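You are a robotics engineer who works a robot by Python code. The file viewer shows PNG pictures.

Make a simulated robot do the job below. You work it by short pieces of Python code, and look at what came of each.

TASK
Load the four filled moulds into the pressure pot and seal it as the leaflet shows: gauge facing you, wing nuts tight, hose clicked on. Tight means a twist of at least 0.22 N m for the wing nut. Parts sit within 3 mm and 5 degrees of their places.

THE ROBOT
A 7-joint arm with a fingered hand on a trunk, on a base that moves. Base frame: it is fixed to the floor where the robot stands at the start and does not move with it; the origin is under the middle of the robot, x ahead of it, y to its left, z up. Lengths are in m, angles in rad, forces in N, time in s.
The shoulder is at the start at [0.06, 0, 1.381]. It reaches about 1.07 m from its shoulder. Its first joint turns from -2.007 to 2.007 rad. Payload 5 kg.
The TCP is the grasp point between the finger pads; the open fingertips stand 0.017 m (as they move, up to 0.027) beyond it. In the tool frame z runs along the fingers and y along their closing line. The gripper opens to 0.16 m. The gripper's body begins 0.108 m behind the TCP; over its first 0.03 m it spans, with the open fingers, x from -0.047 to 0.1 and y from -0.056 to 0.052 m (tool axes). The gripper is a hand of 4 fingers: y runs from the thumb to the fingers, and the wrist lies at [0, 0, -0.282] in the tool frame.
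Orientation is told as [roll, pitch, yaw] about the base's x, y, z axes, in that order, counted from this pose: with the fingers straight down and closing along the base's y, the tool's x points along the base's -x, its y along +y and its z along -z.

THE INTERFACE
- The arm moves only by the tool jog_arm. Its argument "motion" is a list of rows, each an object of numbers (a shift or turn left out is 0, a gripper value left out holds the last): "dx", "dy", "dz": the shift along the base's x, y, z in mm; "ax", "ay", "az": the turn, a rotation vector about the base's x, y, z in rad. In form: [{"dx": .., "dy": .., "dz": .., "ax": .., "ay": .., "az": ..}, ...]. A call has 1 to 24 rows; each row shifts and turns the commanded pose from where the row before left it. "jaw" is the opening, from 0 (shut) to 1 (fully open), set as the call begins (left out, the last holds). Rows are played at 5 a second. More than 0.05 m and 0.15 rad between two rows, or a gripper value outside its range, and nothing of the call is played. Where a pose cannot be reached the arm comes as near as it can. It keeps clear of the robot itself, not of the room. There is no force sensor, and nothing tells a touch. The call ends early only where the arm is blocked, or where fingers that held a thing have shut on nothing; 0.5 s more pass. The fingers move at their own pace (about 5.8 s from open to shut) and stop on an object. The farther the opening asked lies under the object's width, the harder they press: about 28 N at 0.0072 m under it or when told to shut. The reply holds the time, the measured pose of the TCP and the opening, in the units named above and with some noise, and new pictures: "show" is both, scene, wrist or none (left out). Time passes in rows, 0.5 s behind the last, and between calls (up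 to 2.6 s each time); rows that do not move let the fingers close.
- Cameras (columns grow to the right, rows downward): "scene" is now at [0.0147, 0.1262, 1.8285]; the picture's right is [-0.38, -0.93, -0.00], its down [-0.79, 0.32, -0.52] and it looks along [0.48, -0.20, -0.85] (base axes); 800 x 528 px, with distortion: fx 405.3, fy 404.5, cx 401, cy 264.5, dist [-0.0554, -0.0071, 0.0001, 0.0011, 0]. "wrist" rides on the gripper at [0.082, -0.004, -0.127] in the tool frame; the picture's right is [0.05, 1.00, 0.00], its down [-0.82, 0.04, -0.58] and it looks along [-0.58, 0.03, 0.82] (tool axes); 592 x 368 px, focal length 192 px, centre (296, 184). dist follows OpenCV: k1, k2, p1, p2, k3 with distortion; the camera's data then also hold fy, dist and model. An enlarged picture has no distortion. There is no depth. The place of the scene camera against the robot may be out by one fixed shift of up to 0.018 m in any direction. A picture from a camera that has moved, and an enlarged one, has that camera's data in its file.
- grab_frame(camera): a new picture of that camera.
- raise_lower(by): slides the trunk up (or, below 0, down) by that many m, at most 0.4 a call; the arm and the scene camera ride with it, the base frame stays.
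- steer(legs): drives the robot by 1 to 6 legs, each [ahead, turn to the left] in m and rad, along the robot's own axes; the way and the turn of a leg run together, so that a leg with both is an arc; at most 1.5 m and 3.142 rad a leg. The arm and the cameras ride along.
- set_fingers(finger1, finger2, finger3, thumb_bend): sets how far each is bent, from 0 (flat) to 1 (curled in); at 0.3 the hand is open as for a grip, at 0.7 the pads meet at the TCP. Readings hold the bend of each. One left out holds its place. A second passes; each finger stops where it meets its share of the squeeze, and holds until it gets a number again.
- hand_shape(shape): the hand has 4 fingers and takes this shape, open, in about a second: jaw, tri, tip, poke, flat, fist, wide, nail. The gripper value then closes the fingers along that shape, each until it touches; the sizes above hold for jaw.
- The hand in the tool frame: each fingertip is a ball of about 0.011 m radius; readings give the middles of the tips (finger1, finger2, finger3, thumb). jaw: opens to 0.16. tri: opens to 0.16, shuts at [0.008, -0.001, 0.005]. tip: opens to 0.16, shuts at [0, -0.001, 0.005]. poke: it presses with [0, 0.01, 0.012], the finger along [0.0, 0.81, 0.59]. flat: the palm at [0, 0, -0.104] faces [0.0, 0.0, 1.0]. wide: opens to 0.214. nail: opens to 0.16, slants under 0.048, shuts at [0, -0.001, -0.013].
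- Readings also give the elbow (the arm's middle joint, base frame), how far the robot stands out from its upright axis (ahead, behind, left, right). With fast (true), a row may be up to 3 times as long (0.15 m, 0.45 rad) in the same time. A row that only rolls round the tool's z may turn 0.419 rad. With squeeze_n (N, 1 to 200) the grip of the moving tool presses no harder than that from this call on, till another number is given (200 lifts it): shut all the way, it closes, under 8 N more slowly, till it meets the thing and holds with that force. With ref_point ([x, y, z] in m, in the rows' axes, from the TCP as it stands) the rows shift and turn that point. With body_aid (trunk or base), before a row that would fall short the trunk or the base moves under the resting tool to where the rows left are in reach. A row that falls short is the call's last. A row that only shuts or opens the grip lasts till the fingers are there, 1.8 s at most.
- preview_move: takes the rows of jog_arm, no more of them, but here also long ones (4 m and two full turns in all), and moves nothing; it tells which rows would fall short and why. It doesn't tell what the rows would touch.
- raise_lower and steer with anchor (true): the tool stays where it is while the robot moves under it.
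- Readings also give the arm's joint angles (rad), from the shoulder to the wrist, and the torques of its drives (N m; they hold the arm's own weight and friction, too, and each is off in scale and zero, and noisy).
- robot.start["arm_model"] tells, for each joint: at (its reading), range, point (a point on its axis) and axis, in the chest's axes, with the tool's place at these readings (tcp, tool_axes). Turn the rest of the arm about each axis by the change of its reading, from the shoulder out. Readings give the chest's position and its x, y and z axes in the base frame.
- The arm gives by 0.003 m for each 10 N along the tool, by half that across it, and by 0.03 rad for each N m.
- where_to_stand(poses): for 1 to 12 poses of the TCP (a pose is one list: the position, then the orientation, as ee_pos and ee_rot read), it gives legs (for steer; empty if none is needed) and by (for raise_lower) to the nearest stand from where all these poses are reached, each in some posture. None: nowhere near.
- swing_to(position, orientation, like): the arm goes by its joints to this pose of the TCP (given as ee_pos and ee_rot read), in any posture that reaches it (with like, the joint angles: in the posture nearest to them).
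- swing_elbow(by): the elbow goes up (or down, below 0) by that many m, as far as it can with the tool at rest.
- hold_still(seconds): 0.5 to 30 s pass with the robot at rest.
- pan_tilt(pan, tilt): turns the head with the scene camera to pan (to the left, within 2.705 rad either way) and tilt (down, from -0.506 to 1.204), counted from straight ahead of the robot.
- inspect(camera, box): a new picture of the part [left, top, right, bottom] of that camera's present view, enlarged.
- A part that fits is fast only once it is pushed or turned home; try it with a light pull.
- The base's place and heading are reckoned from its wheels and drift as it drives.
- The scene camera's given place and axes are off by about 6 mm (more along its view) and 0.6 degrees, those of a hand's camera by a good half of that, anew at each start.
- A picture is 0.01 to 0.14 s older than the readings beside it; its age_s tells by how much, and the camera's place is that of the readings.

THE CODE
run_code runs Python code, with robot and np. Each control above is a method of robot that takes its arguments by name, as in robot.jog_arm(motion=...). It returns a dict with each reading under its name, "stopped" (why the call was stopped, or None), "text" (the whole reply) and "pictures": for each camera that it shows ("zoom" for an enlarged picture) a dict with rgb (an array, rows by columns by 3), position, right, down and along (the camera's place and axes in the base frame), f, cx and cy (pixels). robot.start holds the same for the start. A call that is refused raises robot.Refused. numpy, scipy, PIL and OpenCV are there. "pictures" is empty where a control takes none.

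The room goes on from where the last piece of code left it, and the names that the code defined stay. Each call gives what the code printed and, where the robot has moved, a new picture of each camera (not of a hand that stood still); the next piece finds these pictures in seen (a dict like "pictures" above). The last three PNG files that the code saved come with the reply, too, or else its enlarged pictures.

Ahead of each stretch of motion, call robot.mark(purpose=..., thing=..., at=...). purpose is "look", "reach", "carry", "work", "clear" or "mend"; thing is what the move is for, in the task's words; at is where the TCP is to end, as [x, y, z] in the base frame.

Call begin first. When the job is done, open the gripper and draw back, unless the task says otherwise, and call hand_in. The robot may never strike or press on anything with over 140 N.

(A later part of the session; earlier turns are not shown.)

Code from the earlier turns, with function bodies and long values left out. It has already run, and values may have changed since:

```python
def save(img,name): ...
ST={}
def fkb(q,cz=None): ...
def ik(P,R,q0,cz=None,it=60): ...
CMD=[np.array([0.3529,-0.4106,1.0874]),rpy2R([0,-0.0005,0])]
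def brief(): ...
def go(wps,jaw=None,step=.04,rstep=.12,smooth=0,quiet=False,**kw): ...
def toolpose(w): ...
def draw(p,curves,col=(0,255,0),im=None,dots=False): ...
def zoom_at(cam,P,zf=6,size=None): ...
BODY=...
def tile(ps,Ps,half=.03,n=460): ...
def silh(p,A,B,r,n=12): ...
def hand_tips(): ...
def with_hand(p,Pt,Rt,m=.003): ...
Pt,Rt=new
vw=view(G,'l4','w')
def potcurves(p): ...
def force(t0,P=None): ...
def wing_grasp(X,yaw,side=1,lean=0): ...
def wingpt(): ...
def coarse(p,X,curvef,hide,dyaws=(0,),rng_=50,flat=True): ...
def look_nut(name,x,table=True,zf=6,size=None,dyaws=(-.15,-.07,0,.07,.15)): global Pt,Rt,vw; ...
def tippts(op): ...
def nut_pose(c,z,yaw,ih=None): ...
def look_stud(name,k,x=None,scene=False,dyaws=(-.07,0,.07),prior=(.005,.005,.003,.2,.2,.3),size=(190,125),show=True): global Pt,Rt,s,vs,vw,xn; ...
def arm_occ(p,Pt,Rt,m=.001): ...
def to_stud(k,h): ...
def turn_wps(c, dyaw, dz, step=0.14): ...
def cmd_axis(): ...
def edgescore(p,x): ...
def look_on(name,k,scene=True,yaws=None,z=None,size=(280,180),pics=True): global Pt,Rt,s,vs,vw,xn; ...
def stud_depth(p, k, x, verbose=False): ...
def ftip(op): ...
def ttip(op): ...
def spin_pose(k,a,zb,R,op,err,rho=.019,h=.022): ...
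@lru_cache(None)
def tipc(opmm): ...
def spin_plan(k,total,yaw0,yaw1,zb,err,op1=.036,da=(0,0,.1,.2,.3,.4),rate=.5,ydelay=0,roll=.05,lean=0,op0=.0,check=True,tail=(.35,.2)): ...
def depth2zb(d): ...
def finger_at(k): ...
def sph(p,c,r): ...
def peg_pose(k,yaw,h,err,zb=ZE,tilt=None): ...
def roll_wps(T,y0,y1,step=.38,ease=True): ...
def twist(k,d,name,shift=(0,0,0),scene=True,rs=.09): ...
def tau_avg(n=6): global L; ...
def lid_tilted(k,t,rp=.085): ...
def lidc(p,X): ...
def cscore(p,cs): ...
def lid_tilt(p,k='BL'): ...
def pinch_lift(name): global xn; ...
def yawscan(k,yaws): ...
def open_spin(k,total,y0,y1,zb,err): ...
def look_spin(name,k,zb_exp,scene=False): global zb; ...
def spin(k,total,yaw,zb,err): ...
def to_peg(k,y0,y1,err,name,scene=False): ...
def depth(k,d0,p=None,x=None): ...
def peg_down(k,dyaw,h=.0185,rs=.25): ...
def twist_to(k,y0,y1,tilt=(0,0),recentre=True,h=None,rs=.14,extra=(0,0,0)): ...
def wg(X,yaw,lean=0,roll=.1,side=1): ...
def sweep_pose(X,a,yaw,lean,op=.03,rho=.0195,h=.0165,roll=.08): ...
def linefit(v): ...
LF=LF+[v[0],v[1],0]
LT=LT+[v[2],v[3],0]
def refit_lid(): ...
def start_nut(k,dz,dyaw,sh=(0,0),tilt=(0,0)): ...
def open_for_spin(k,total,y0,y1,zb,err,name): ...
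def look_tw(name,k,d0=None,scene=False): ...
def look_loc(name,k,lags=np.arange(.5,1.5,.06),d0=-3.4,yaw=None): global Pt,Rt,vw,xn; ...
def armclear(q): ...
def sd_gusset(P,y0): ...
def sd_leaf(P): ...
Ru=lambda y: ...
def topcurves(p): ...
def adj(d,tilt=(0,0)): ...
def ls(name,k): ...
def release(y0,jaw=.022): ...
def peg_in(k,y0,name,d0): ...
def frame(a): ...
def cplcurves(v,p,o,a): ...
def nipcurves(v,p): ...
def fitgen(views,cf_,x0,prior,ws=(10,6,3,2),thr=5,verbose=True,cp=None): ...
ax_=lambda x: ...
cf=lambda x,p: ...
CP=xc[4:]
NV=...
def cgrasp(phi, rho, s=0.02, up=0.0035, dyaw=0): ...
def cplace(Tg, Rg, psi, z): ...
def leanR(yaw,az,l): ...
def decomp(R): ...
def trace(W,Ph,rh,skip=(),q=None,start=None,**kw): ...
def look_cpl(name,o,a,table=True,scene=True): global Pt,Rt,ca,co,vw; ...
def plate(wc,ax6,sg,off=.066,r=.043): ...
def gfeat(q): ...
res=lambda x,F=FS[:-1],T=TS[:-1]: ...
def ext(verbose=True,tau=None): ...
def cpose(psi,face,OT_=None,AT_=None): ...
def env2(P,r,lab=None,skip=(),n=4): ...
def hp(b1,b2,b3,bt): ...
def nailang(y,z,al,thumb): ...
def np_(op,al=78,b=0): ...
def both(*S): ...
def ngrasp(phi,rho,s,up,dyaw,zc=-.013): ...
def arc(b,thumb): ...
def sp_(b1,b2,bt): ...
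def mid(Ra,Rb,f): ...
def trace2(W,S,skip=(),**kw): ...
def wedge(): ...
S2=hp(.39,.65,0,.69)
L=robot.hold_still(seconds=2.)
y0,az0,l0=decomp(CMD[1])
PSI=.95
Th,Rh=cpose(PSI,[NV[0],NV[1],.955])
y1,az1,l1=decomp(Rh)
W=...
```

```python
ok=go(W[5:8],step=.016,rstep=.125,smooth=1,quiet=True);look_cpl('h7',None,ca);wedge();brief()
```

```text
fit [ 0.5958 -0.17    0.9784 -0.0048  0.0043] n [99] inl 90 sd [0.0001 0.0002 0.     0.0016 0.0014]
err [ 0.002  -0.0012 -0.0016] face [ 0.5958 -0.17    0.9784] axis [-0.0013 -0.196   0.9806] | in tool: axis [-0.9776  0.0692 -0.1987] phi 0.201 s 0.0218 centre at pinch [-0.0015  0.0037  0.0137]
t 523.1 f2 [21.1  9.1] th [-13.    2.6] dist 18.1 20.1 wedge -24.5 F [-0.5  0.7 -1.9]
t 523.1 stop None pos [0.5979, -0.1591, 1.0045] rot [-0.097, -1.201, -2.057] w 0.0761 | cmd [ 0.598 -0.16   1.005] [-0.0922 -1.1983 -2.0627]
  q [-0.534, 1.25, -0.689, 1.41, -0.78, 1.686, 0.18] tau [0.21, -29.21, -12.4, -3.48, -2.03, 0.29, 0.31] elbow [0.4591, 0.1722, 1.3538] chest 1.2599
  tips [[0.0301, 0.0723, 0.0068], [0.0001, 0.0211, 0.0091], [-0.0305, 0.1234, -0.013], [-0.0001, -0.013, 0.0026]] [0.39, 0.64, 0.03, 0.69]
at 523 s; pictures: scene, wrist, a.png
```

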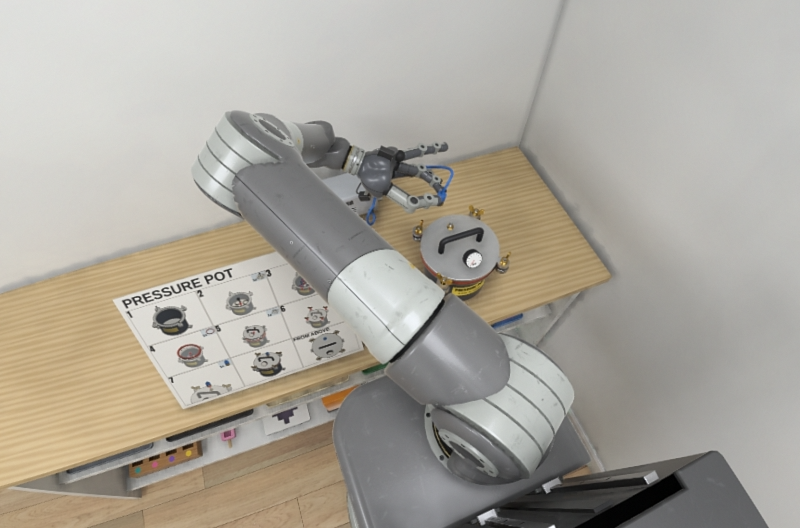

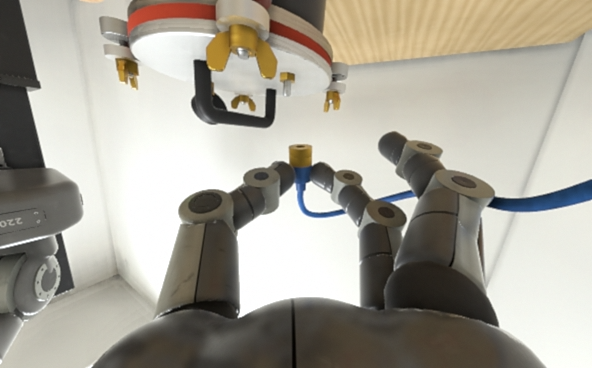

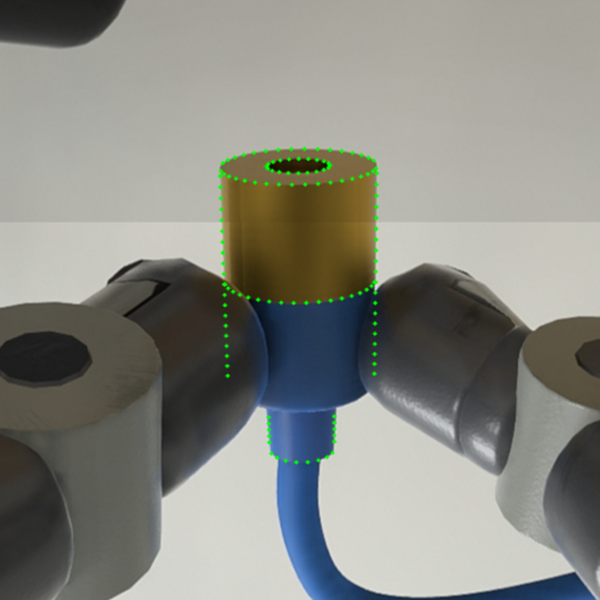

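```python
vs=zoom_at('scene',[.62,-.16,.96],6,(150,130));save(vs['rgb'],'b.png')
vn=zoom_at('wrist',[NV[0],NV[1],.928],6,(98,61))
print(NV)
x,V=fitgen([vn],lambda x,p:nipcurves(np.r_[x,NV[3:5],NV[5]+x[2]-NV[2],NV[6:]],p),np.array(NV[:3]),[.002,.002,.002],ws=(14,8,4,2),cp=[1e-6]*6)
save(tile([dict(vn,rgb=draw(vn,nipcurves(NV,vn),dots=True)),dict(vs,rgb=draw(vs,nipcurves(NV,vs),dots=True)),dict(vs,rgb=draw(vs,cplcurves(CP,vs,co,ca),dots=True))],[[NV[0],NV[1],.926]]*2+[co+ca*.018],.024,500),'a.png')
```

```text
[ 0.5647 -0.189   0.934   0.0026  0.0038  0.9209  0.008  -0.0256]
fit [ 0.562  -0.1932  0.9341] n [64] inl 47 sd [0.0001 0.0001 0.    ]
at 523 s; pictures: b.png, a.png
```

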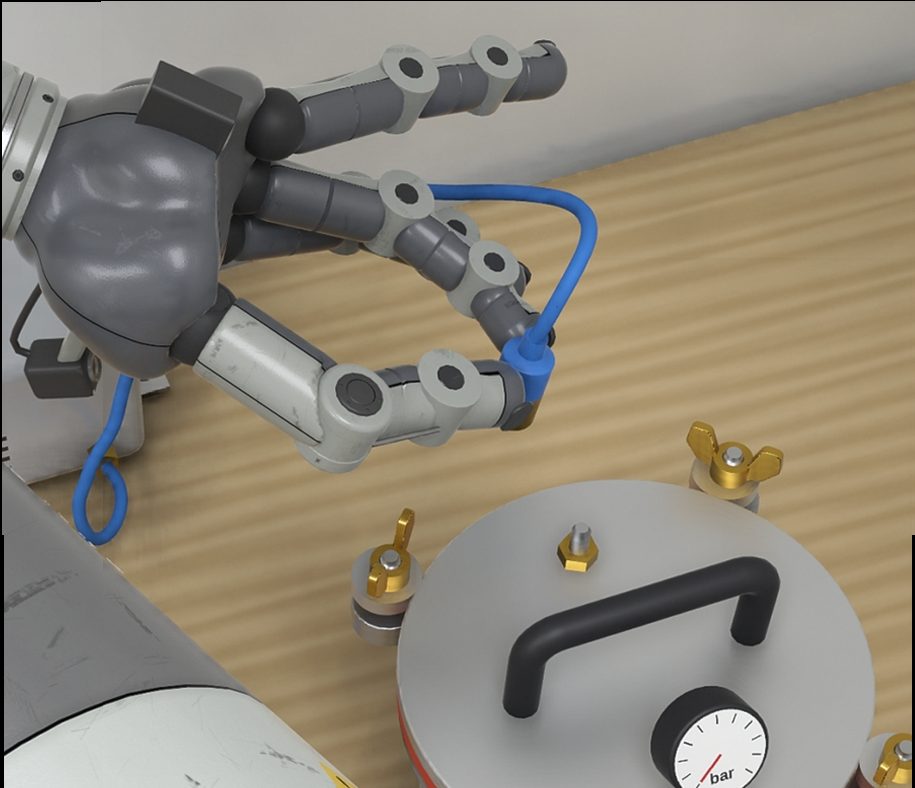

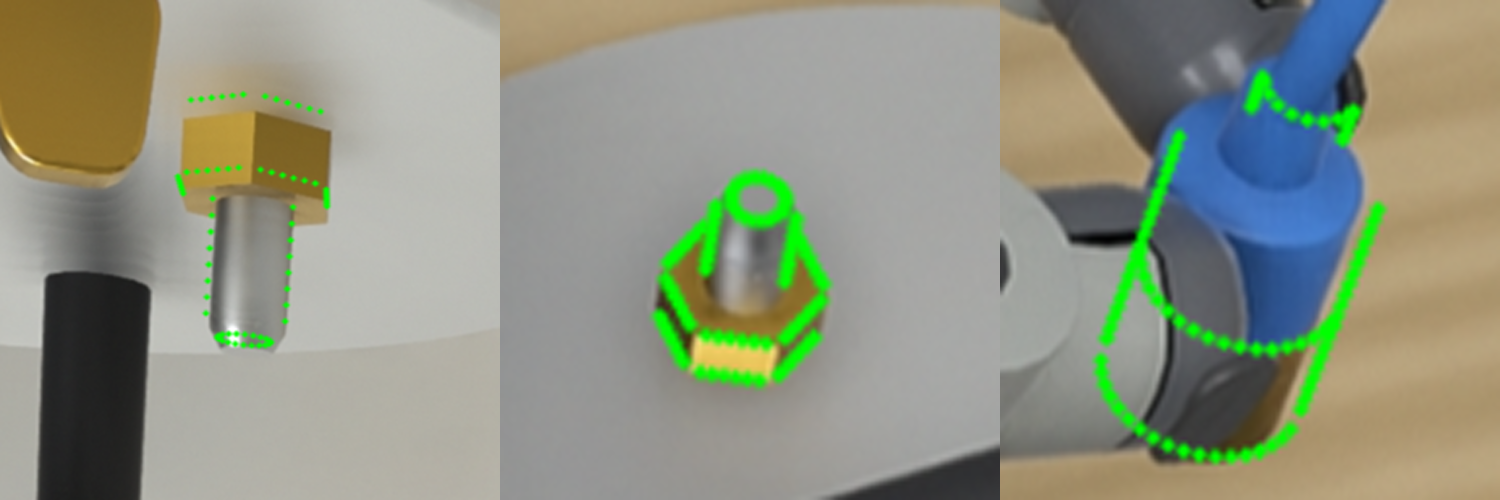

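```python
OT=Rt.T@(co-Pt);AT=Rt.T@ca
Pc,rc,lc=hand_tips();S2=(np.vstack([Pc,BODY[:,:3]]),np.r_[rc,BODY[:,3]],lc+['b%d'%i for i in range(len(BODY))])
for psi in(.95,1.0,1.05,1.1):
    T2,R2=cpose(psi,[NV[0],NV[1],.921]);q_,e=ik(T2,R2,L['joint angles']);print(psi,env2(S2[0]@R2.T+T2,S2[1],S2[2],('nipple',),4),armclear(q_),fkb(q_)[2][3:6].round(3).tolist())
print(LF,LT)
```

```text
0.95 [(3, 'nutBL', 'd4.0.4'), (14, 'pot', 'd4.2.5'), (22, 'earBL', 'd4.1.2'), (26, 'handle', 'd4.1.3')] 17 [[0.468, 0.173, 1.268], [0.572, 0.15, 1.19], [0.73, 0.049, 1.0]]
1.0 [(6, 'nutBL', 'd4.0.4'), (14, 'pot', 'd4.2.5'), (23, 'handle', 'd4.1.3'), (24, 'earBL', 'd4.1.2')] 12 [[0.463, 0.183, 1.274], [0.565, 0.159, 1.193], [0.718, 0.057, 1.0]]
1.05 [(8, 'nutBL', 'd4.0.3'), (14, 'pot', 'd4.2.5'), (20, 'handle', 'd4.1.3'), (25, 'earBL', 'd4.1.2')] 6 [[0.458, 0.192, 1.279], [0.557, 0.168, 1.196], [0.706, 0.064, 1.0]]
1.1 [(10, 'nutBL', 'd4.0.3'), (14, 'pot', 'd4.2.5'), (17, 'handle', 'd4.1.3'), (27, 'earBL', 'd4.1.2')] 0 [[0.452, 0.202, 1.284], [0.549, 0.176, 1.199], [0.693, 0.071, 1.0]]
[0.4076 0.0946 0.7823] [0.5564 0.0896 1.043 ]
at 523 s; pictures: none, as the robot has not moved
```

```python
PSI=1.02
Th,Rh=cpose(PSI,[NV[0],NV[1],.944])
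robot.mark(purpose='carry',thing='hose coupling',at=Th.tolist())
W=[(Th+[.004,.003,.014],Rh),(Th,Rh,.007)]
go(W,step=.012,rstep=.08,smooth=1);look_cpl('h8',None,ca);wedge()
def cplscene(p,o,a):
    r,l1,l2,l3,rn_,l4,rho=CP;F=frame(a);t=np.linspace(0,2*np.pi,40)[:-1]
    return silh(p,o+a*.001,o+a*(l2-.002),r,20)+silh(p,o+a*(l3+.003),o+a*(l4-.001),rn_,5)
def look2(name):
    global vs,vn
    vs=with_hand(zoom_at('scene',[NV[0],NV[1],.94],6,(133,88)),Pt,Rt,.0005);vn=with_hand(zoom_at('wrist',[NV[0],NV[1],.937],6,(98,61)),Pt,Rt,.0005)
    ST[name].update(vs=vs,vn=vn)
    save(tile([vn,vs],[[NV[0],NV[1],.94],[NV[0],NV[1],.945]],.03,700),'b.png')
look2('h8');print(CP)
```

```text
t 525.0 stop None pos [0.5697, -0.1759, 0.9667] rot [0.32, -1.355, -2.448] w 0.0761 | cmd [ 0.5688 -0.1754  0.9668] [ 0.3351 -1.3588 -2.4638]
  q [-0.579, 1.4, -0.705, 1.435, -0.796, 1.662, 0.356] tau [0.67, -27.46, -12.19, -1.02, -1.81, 0.26, 0.34] elbow [0.459, 0.1918, 1.2964] chest 1.26
  tips [[0.0301, 0.0723, 0.0068], [0.0001, 0.0211, 0.0091], [-0.0305, 0.1234, -0.013], [-0.0001, -0.013, 0.0026]] [0.39, 0.64, 0.03, 0.69]
fit [ 0.5656 -0.1902  0.9432  0.0059 -0.0009] n [79] inl 72 sd [0.0001 0.0002 0.     0.0018 0.0015]
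err [ 0.0009 -0.0015 -0.0007] face [ 0.5656 -0.1902  0.9432] axis [-0.0004 -0.0007  1.    ] | in tool: axis [-0.9767  0.0668 -0.2041] phi 0.206 s 0.0219 centre at pinch [-0.0015  0.0036  0.0134]
t 525.0 f2 [21.1  9.1] th [-13.    2.6] dist 18.1 19.9 wedge -23.8 F [-0.4  1.7  0.2]
[0.01   0.015  0.03   0.032  0.0046 0.0399 0.004 ]
at 525 s; pictures: scene, wrist, a.png, b.png
```

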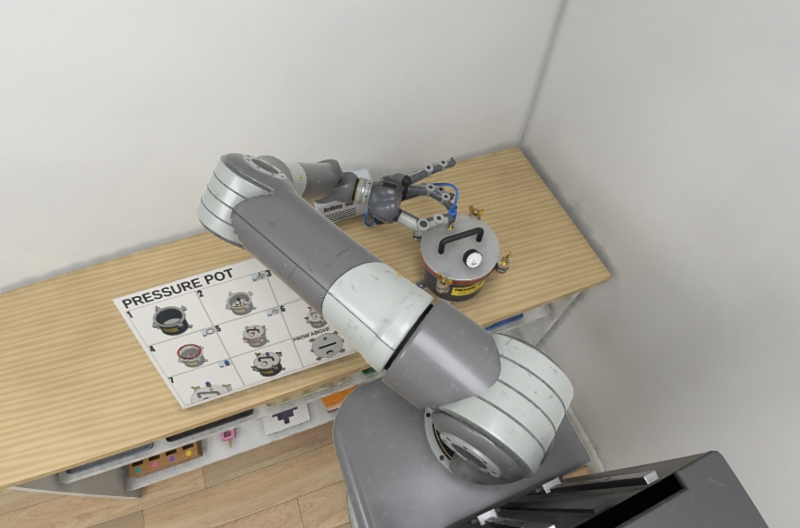

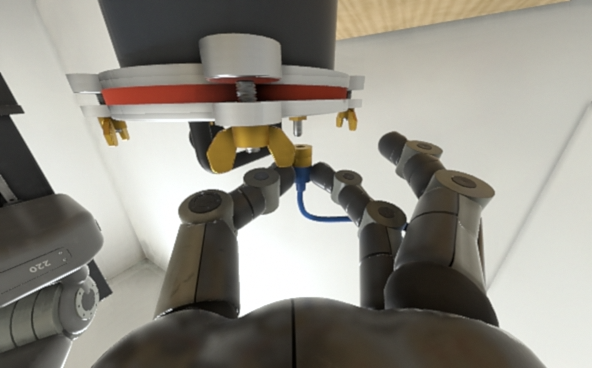

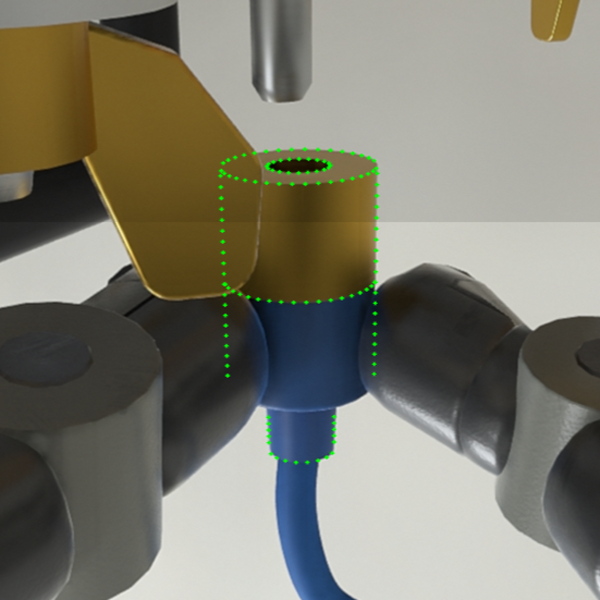

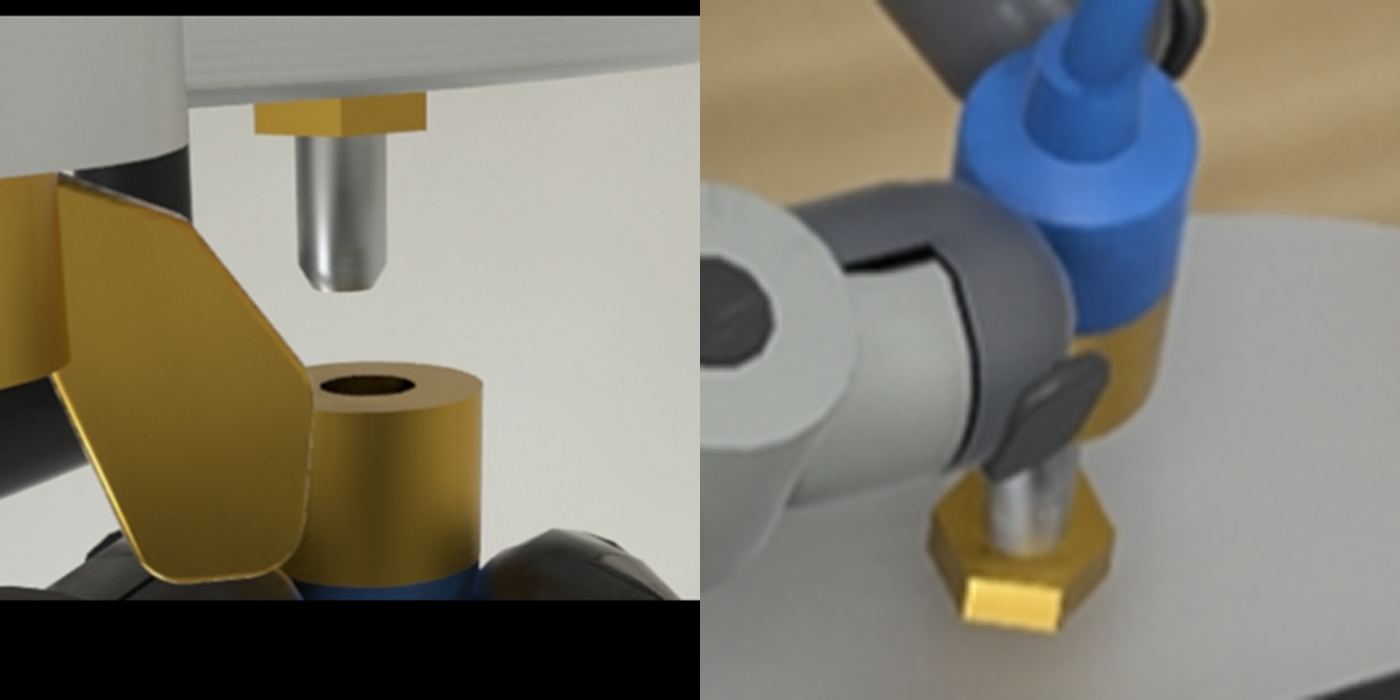

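```python
def ring(o,a,l,r,n=40):
    F=frame(a);t=np.linspace(0,2*np.pi,n+1)[:-1];return o+a*l+r*(np.cos(t)[:,None]*F[:,0]+np.sin(t)[:,None]*F[:,1])
def nv(x): return np.r_[x,NV[3:5],NV[5]+x[2]-NV[2],NV[6:]]
def offset(show=True,n0=None):
    global nw
    # wrist: nipple shaft and top, at the coupling's distance
    u=vn['position']-co;u[2]=0;u/=np.linalg.norm(u);e=np.cross(u,[0,0,1]);n0=np.r_[NV[:2],.934] if n0 is None else n0;n0=n0+u*((co-n0)@u)
    N=lambda x:n0+e*x[0]+[0,0,x[1]]
    cw=lambda x,p:silh(p,N(x)-[0,0,.012],N(x)-[0,0,.003],NV[4],14)+[np.linspace(N(x)-e*.002,N(x)+e*.002,8)]
    x,_=fitgen([vn],cw,np.zeros(2),[.003,.003],ws=(10,6,3,2),cp=[1e-6]*6,verbose=False);nw=N(x);lat=(co-nw)@e;h=co[2]-nw[2]
    def cs(x,p):
        n=np.r_[x[:2],.934];o=n+e*lat+u*x[2]+[0,0,h+x[3]];rr=ring(o,ca,CP[2]-.0004,CP[0])
        return nipcurves(nv(n),p)[3:]+silh(p,o+ca*.001,o+ca*.028,CP[0],24)+[rr[np.abs((rr-o-ca*CP[2])@p['right'])>.006]][:0]+[rr]
    y,_=fitgen([vs],cs,np.r_[NV[:2],(co-NV[:3])@u,0],[.002,.002,.003,.0007],ws=(6,4,3,2),verbose=True)
    d=e*lat+u*y[2];print('lat %.2f depth %.2f h %.2f (scene dh %.2f) mm'%(lat*1e3,y[2]*1e3,h*1e3,y[3]*1e3),'offset',d,'e',e.round(2),'u',u.round(2))
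    if show: save(tile([dict(vn,rgb=draw(vn,cw(x,vn)+cplcurves(CP,vn,co,ca),dots=True)),dict(vs,rgb=draw(vs,[c[::2] for c in cs(y,vs)],dots=True))],[[NV[0],NV[1],.94],[NV[0],NV[1],.945]],.03,700),'b.png')
    return d,h
d,h=offset()
```

```text
fit [ 0.5645 -0.1892  0.0009  0.0004] n [94] inl 88 sd [0.0007 0.0006 0.0001 0.0002]
lat 1.91 depth 0.93 h 8.06 (scene dh 0.44) mm offset [ 0.0021 -0.0002  0.    ] e [ 0.86 -0.51  0.  ] u [0.51 0.86 0.  ]
at 525 s; pictures: b.png
```

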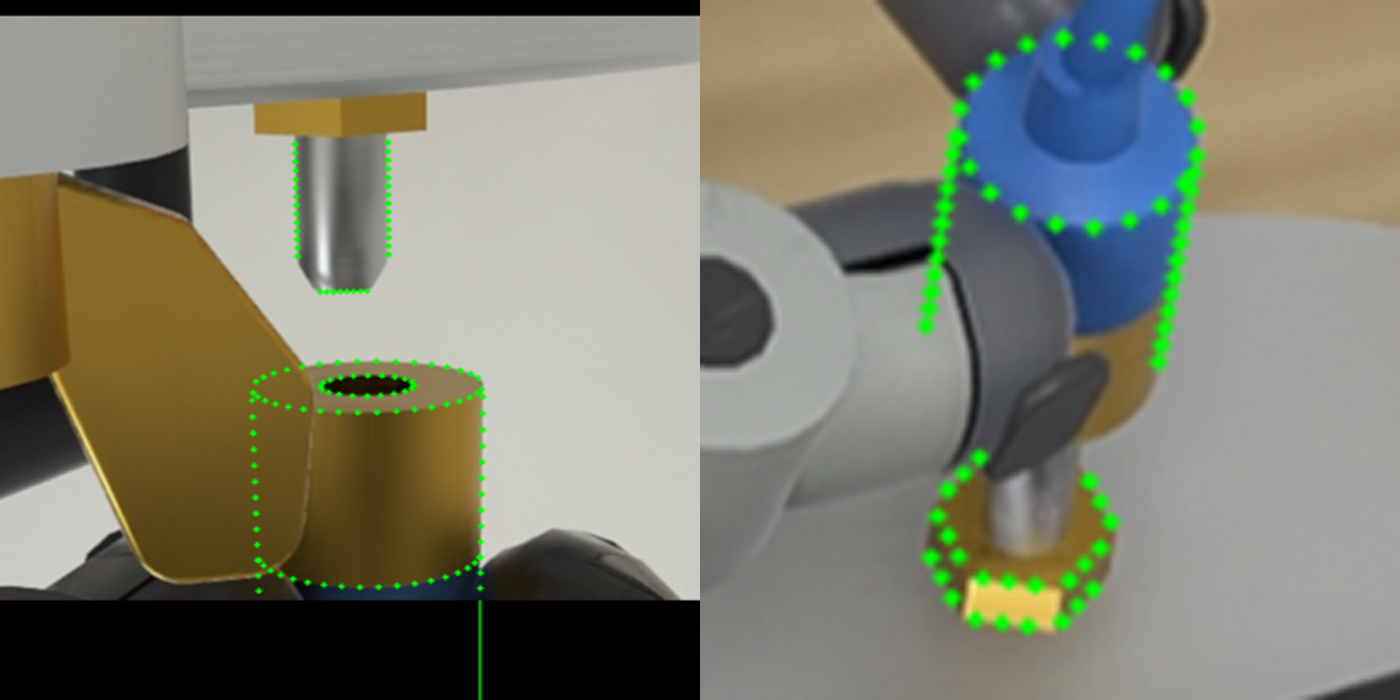

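```python
go([(CMD[0]-d*.85+[0,0,-.002],None),(CMD[0]-d*.85+[0,0,-.006],None)],step=.003,quiet=True)
look_cpl('h9',None,ca);wedge();look2('h9');d,h=offset()
```

```text
fit [ 0.5616 -0.1897  0.9376 -0.     -0.0009] n [79] inl 73 sd [0.0001 0.0002 0.     0.0019 0.0015]
err [-0.0013 -0.001  -0.0003] face [ 0.5616 -0.1897  0.9376] axis [0.0001 0.0004 1.    ] | in tool: axis [-0.9765  0.0676 -0.2046] phi 0.207 s 0.0219 centre at pinch [-0.0015  0.0036  0.0134]
t 526.0 f2 [21.1  9.1] th [-13.    2.6] dist 18.1 19.9 wedge -23.9 F [-0.4  0.3 -0.3]
fit [ 0.5646 -0.1892 -0.0003  0.0007] n [86] inl 80 sd [0.0007 0.0006 0.0001 0.0002]
lat -0.92 depth -0.29 h 2.55 (scene dh 0.68) mm offset [-0.0009  0.0002 -0.    ] e [ 0.86 -0.51  0.  ] u [0.51 0.86 0.  ]
at 526 s; pictures: scene, wrist, a.png, b.png
```

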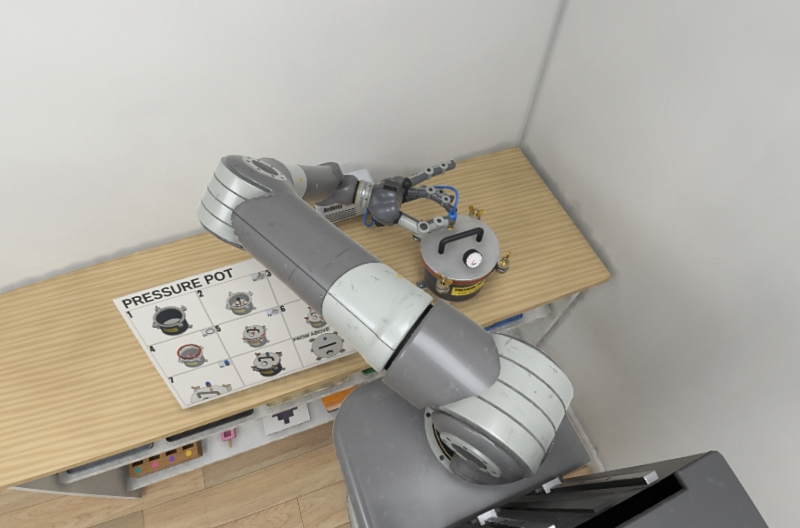

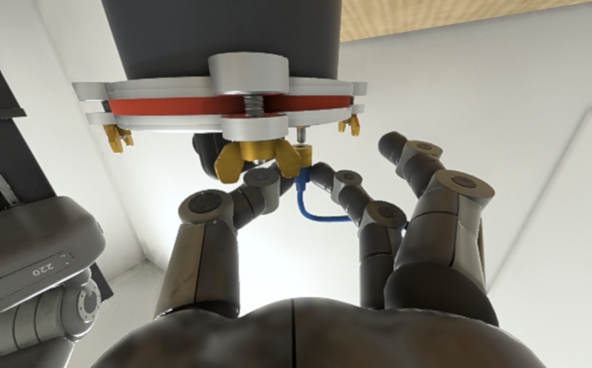

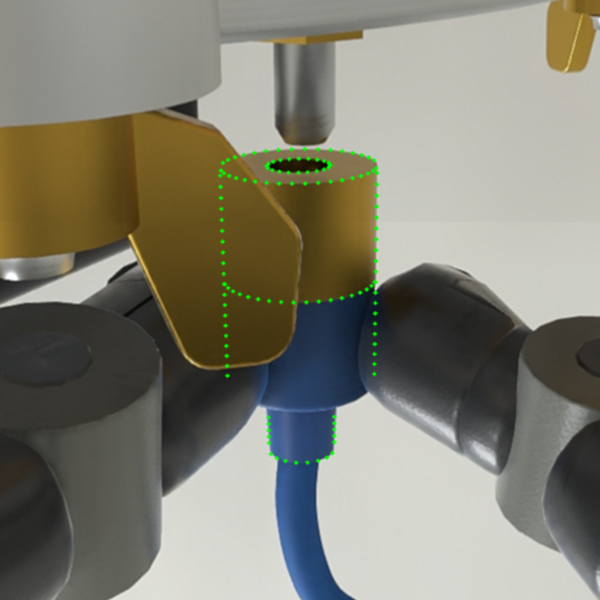

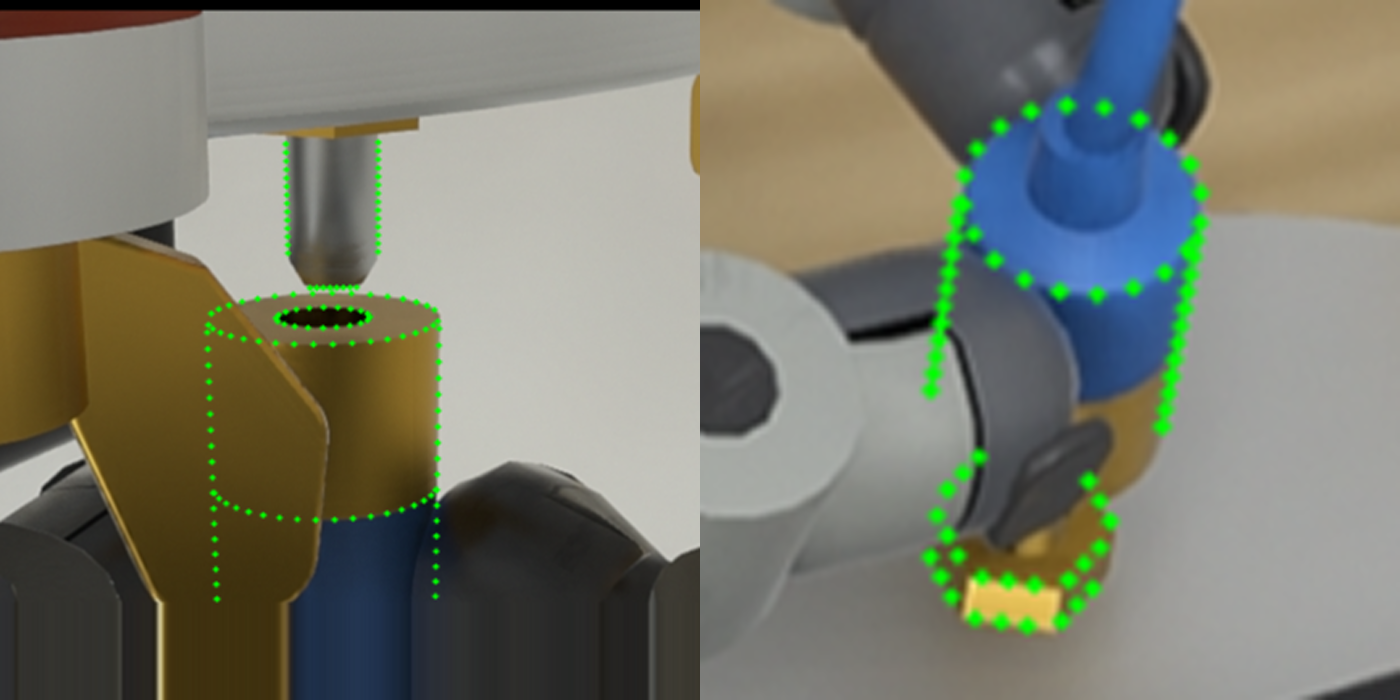

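```python
robot.mark(purpose='work',thing='hose coupling',at=(CMD[0]+[0,0,-.0157]).tolist())
go([(CMD[0]-d*.5+[0,0,-.0012],None),(CMD[0]-d*.5+[0,0,-.007],None)],step=.002,quiet=True)
look_cpl('h10',None,ca);wedge();look2('h10');ext()
```

```text
fit [ 0.5622 -0.1926  0.9305 -0.0073  0.1205] n [37] inl 21 sd [0.0003 0.0005 0.0001 0.0064 0.0045]
err [ 0.0037 -0.0021  0.0022] face [ 0.5622 -0.1926  0.9305] axis [-0.1219 -0.002   0.9925] | in tool: axis [-0.9903 -0.03   -0.136 ] phi 0.136 s 0.0236 centre at pinch [-0.0019 -0.0021  0.0191]
t 527.3 f2 [11.9  6. ] th [-13.    2.6] dist 19.3 19.9 wedge -50.1 F [ 3.6 -1.5  6.6]
force on tool [ 3.6 -1.5  6.6] dtau [0.29 2.16 3.56 0.9  2.04 0.47 0.01] resid [ 0.34 -0.38  0.01 -0.19  0.03  0.02  0.01]
at 528 s; pictures: scene, wrist, a.png, b.png
```

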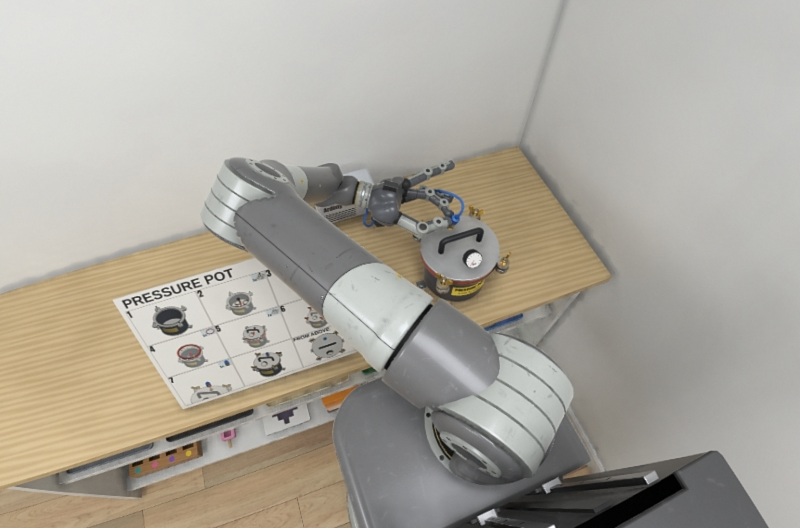

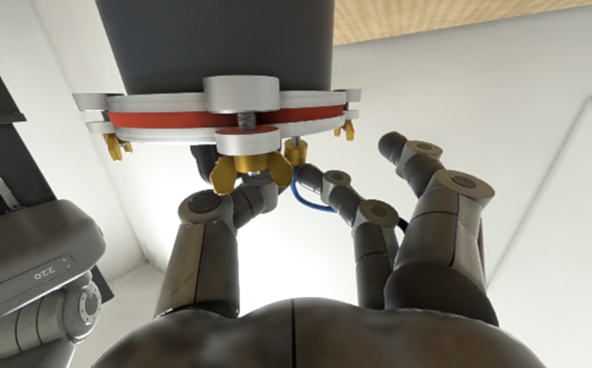

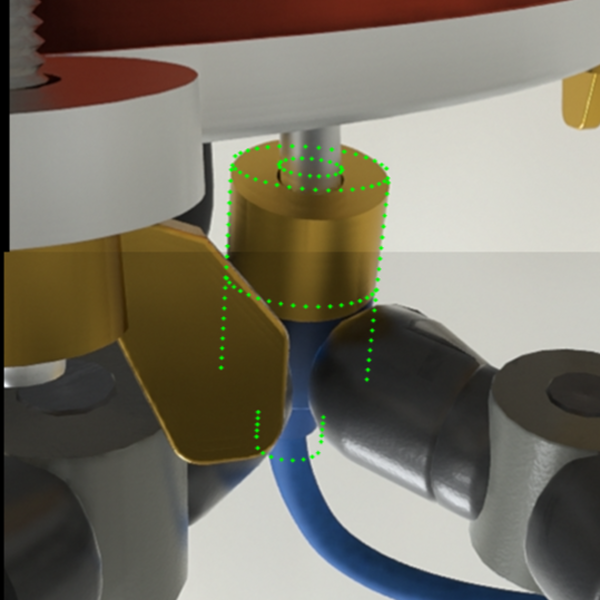

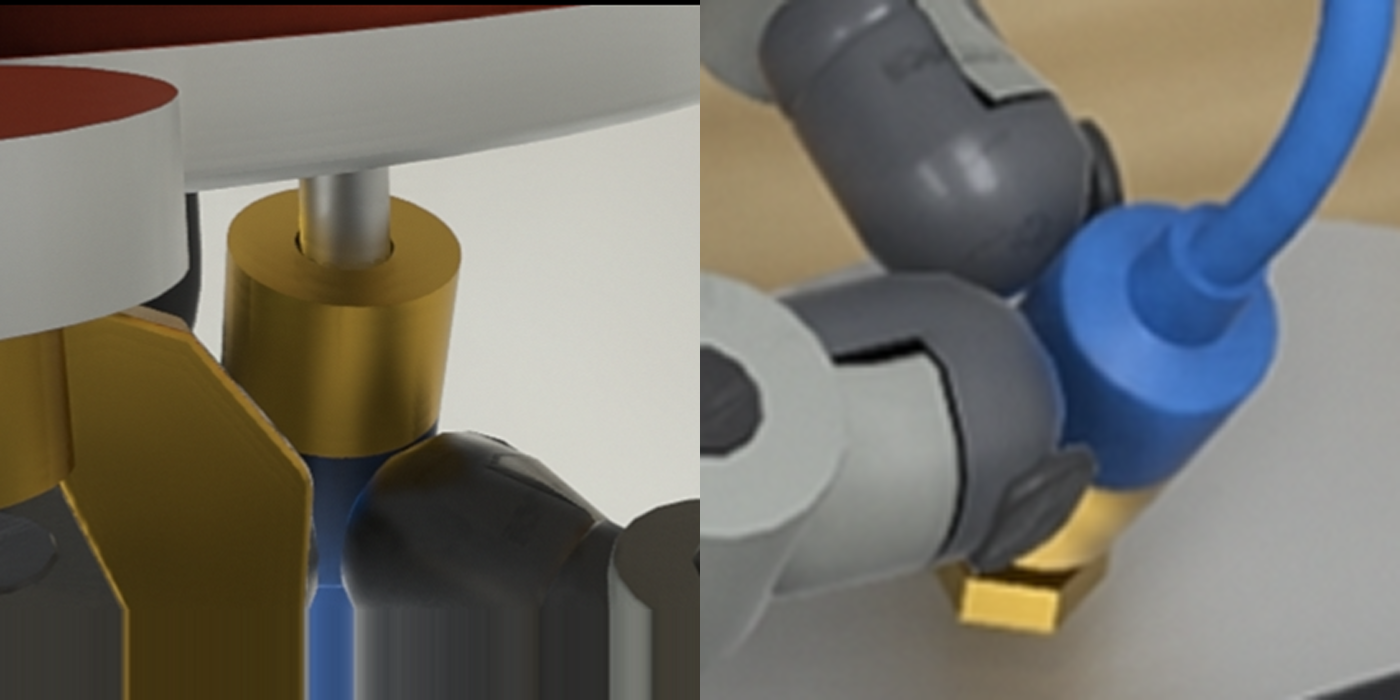

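```python
def refit_tilt(name):
    global vw,Pt,Rt,co,ca
    r_=robot.grab_frame(camera='wrist');print(r_.get('taken'));Pt,Rt=toolpose(r_['pictures']['wrist'])
    vw=with_hand(zoom_at('wrist',[NV[0],NV[1],.948],6,(98,100)),Pt,Rt,.0005);ST[name]=dict(v=vw,T=(Pt,Rt));look2(name)
refit_tilt('h11')
save(tile([ST['h10']['v'],vw],[[NV[0],NV[1],.948]]*2,.035,700),'a.png')
```

```text
at 528 s; pictures: b.png, a.png
```

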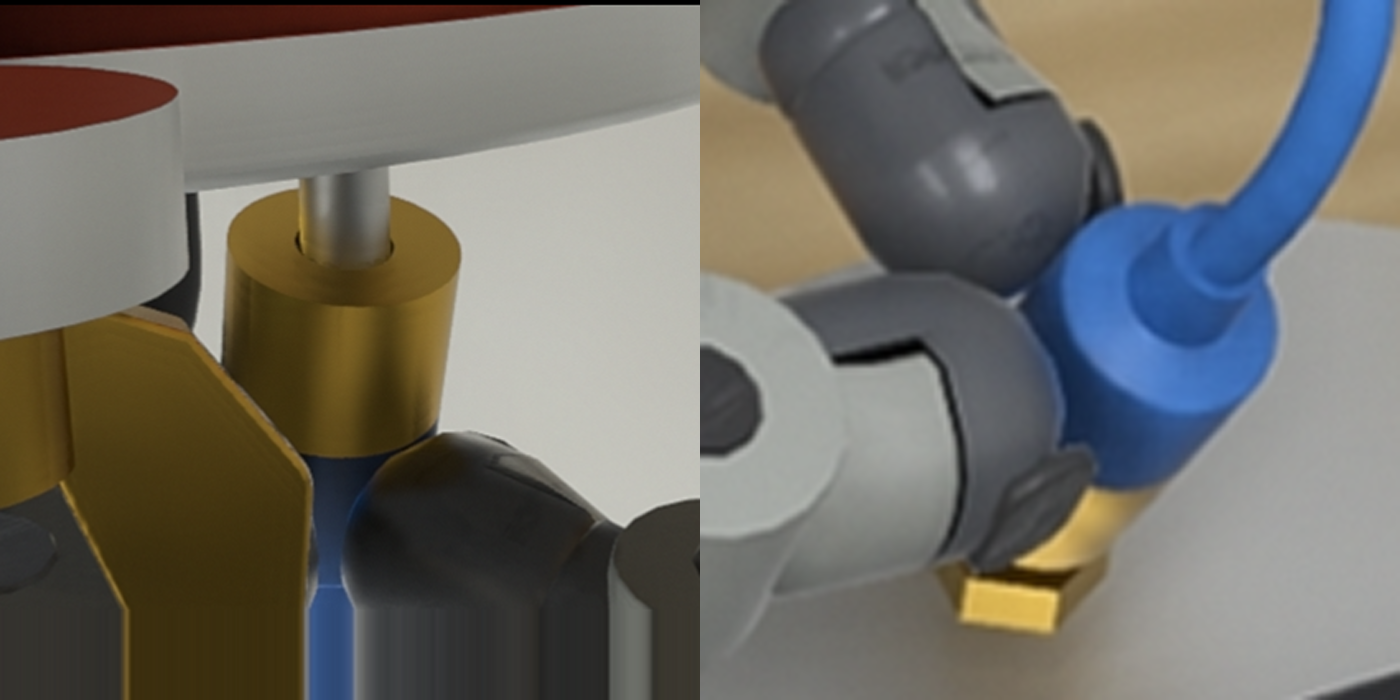

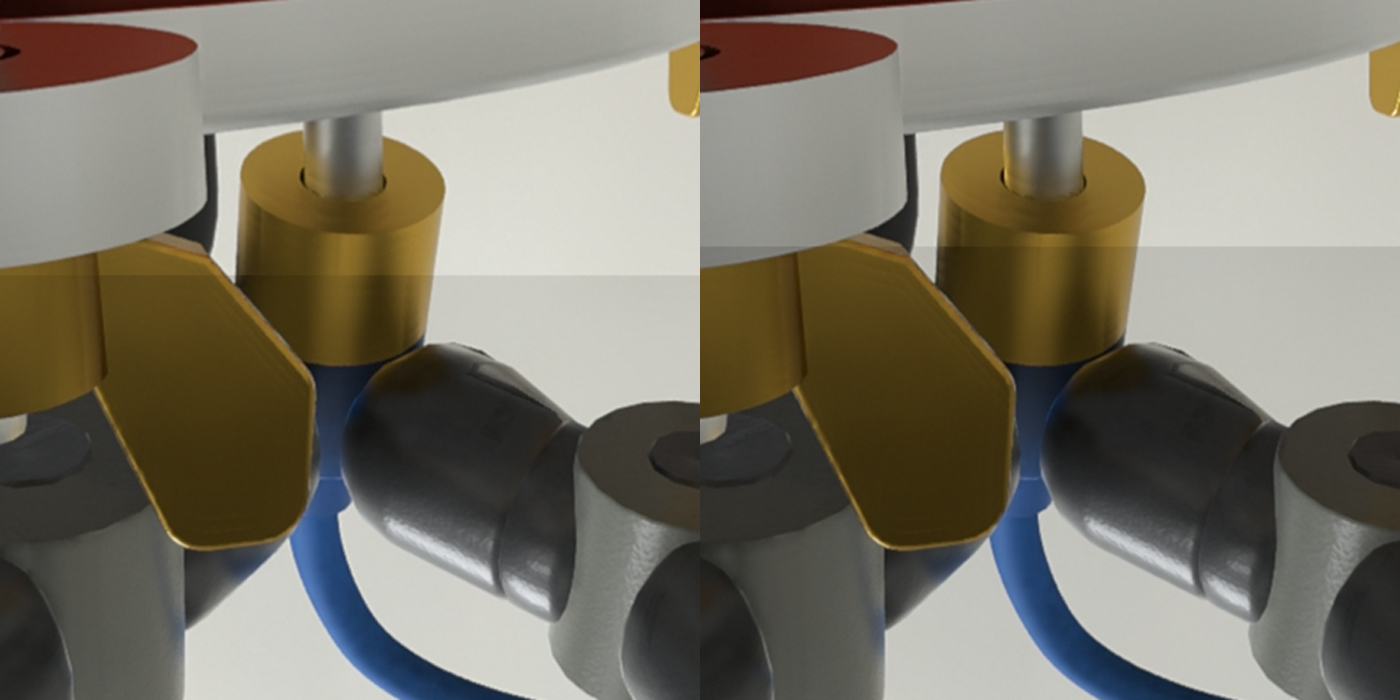

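```python
u_=np.array([np.cos(PSI),np.sin(PSI),0]);e_=np.cross(u_,[0,0,1])
def fit2(o,a,show=True):
    global co,ca,cos_
    a=np.array(a)/np.linalg.norm(a);F=frame(a)
    def cf2(x,p):
        aa=a+F[:,:2]@x[3:5];aa=aa/np.linalg.norm(aa);oo=x[:3]+(x[5:8] if p['cam']=='scene' else 0)
        if p['cam']=='wrist': return cplcurves(CP,p,oo,aa)
        return silh(p,oo+aa*.001,oo+aa*.028,CP[0],24)+[ring(oo,aa,CP[2]-.0004,CP[0])]+cplcurves(CP,p,oo,aa)[2:6]
    x,V=fitgen([vw,vs],cf2,np.r_[o,0,0,0,0,0],[.003]*3+[.1,.1]+[.002]*3,ws=(12,8,5,3,2),cp=[1e-6]*6)
    co=x[:3];ca=a+F[:,:2]@x[3:5];ca/=np.linalg.norm(ca);cos_=co+x[5:8]
    print('face(wrist)',co,'face(scene)',cos_,'axis',ca,'tilt u %.3f e %.3f'%(ca@u_,ca@e_));ot=Rt.T@(co-Pt);at=Rt.T@ca;s_=(np.array([0,0,.005])-ot)@at;print('in tool',at,'s %.4f'%s_,ot+at*s_)
    if show: save(tile([dict(p,rgb=draw(p,[c[::2] for c in cf2(x,p)],dots=True)) for p in V],[co+ca*.015]*2,.03,700),'a.png')
fit2(np.array([.5625,-.191,.932]),np.array([0,0,1.])-.33*u_-.08*e_)
```

```text
fit [ 0.563  -0.1911  0.9315  0.0158  0.0241  0.004   0.0004 -0.0063] n [60, 73] inl 106 sd [0.0002 0.0002 0.0001 0.0032 0.0024 0.0023 0.0015 0.0035]
face(wrist) [ 0.563  -0.1911  0.9315] face(scene) [ 0.5671 -0.1907  0.9252] axis [-0.2515 -0.2099  0.9448] tilt u -0.310 e -0.104
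in tool [-0.993  -0.0322  0.1135] s 0.0189 [ 0.0021 -0.002   0.0226]
at 528 s; pictures: a.png
```

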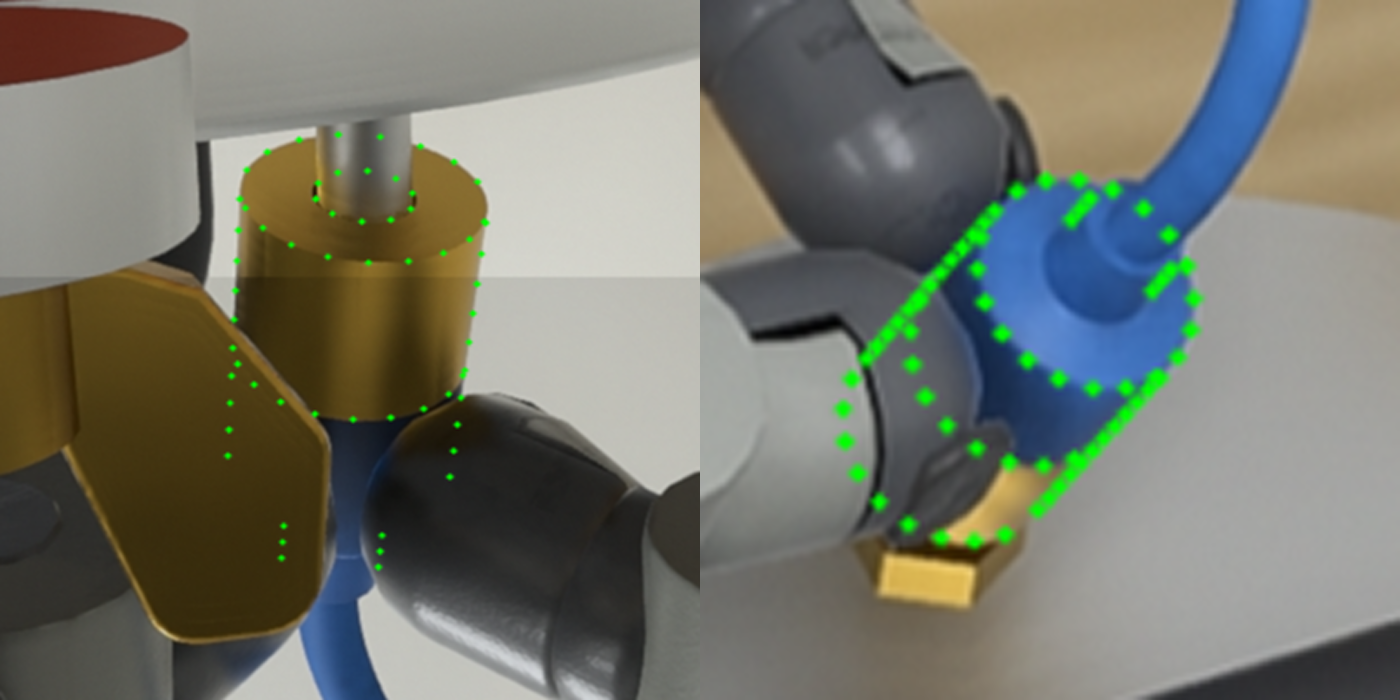

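```python
L=robot.hold_still(seconds=.5);brief();ext()
refit_tilt('h12');fit2(co,ca);print('err',Pt-CMD[0])
```

```text
t 528.1 stop None pos [0.5704, -0.1765, 0.9561] rot [0.35, -1.354, -2.473] w 0.0785 | cmd [ 0.5675 -0.1754  0.9538] [ 0.3351 -1.3588 -2.4638]
  q [-0.574, 1.422, -0.7, 1.414, -0.791, 1.66, 0.37] tau [-0.4, -25.18, -7.0, 0.85, 1.14, 1.46, 0.23] elbow [0.4617, 0.1896, 1.2869] chest 1.26
  tips [[0.0301, 0.0723, 0.0068], [-0.0003, 0.0094, 0.0053], [-0.0305, 0.1234, -0.013], [-0.0012, -0.015, 0.0039]] [0.39, 0.71, 0.03, 0.69]
force on tool [ 5.5 -3.   7.5] dtau [-0.18  2.46  5.34  1.88  2.6   0.92 -0.02] resid [ 0.21 -0.55  0.73  0.24 -0.04 -0.02 -0.02]

fit [ 0.563  -0.1894  0.9293  0.0252  0.0167  0.0028 -0.0004 -0.0023] n [62, 76] inl 111 sd [0.0002 0.0003 0.0001 0.0032 0.0025 0.0022 0.0014 0.0033]
face(wrist) [ 0.563  -0.1894  0.9293] face(scene) [ 0.5658 -0.1898  0.9271] axis [-0.2675 -0.1843  0.9458] tilt u -0.297 e -0.132
in tool [-0.9933 -0.0593  0.0991] s 0.0191 [ 0.0019 -0.0029  0.0227]
err [ 0.0041 -0.0004  0.0002]
at 528 s; pictures: scene, wrist, b.png, a.png
```

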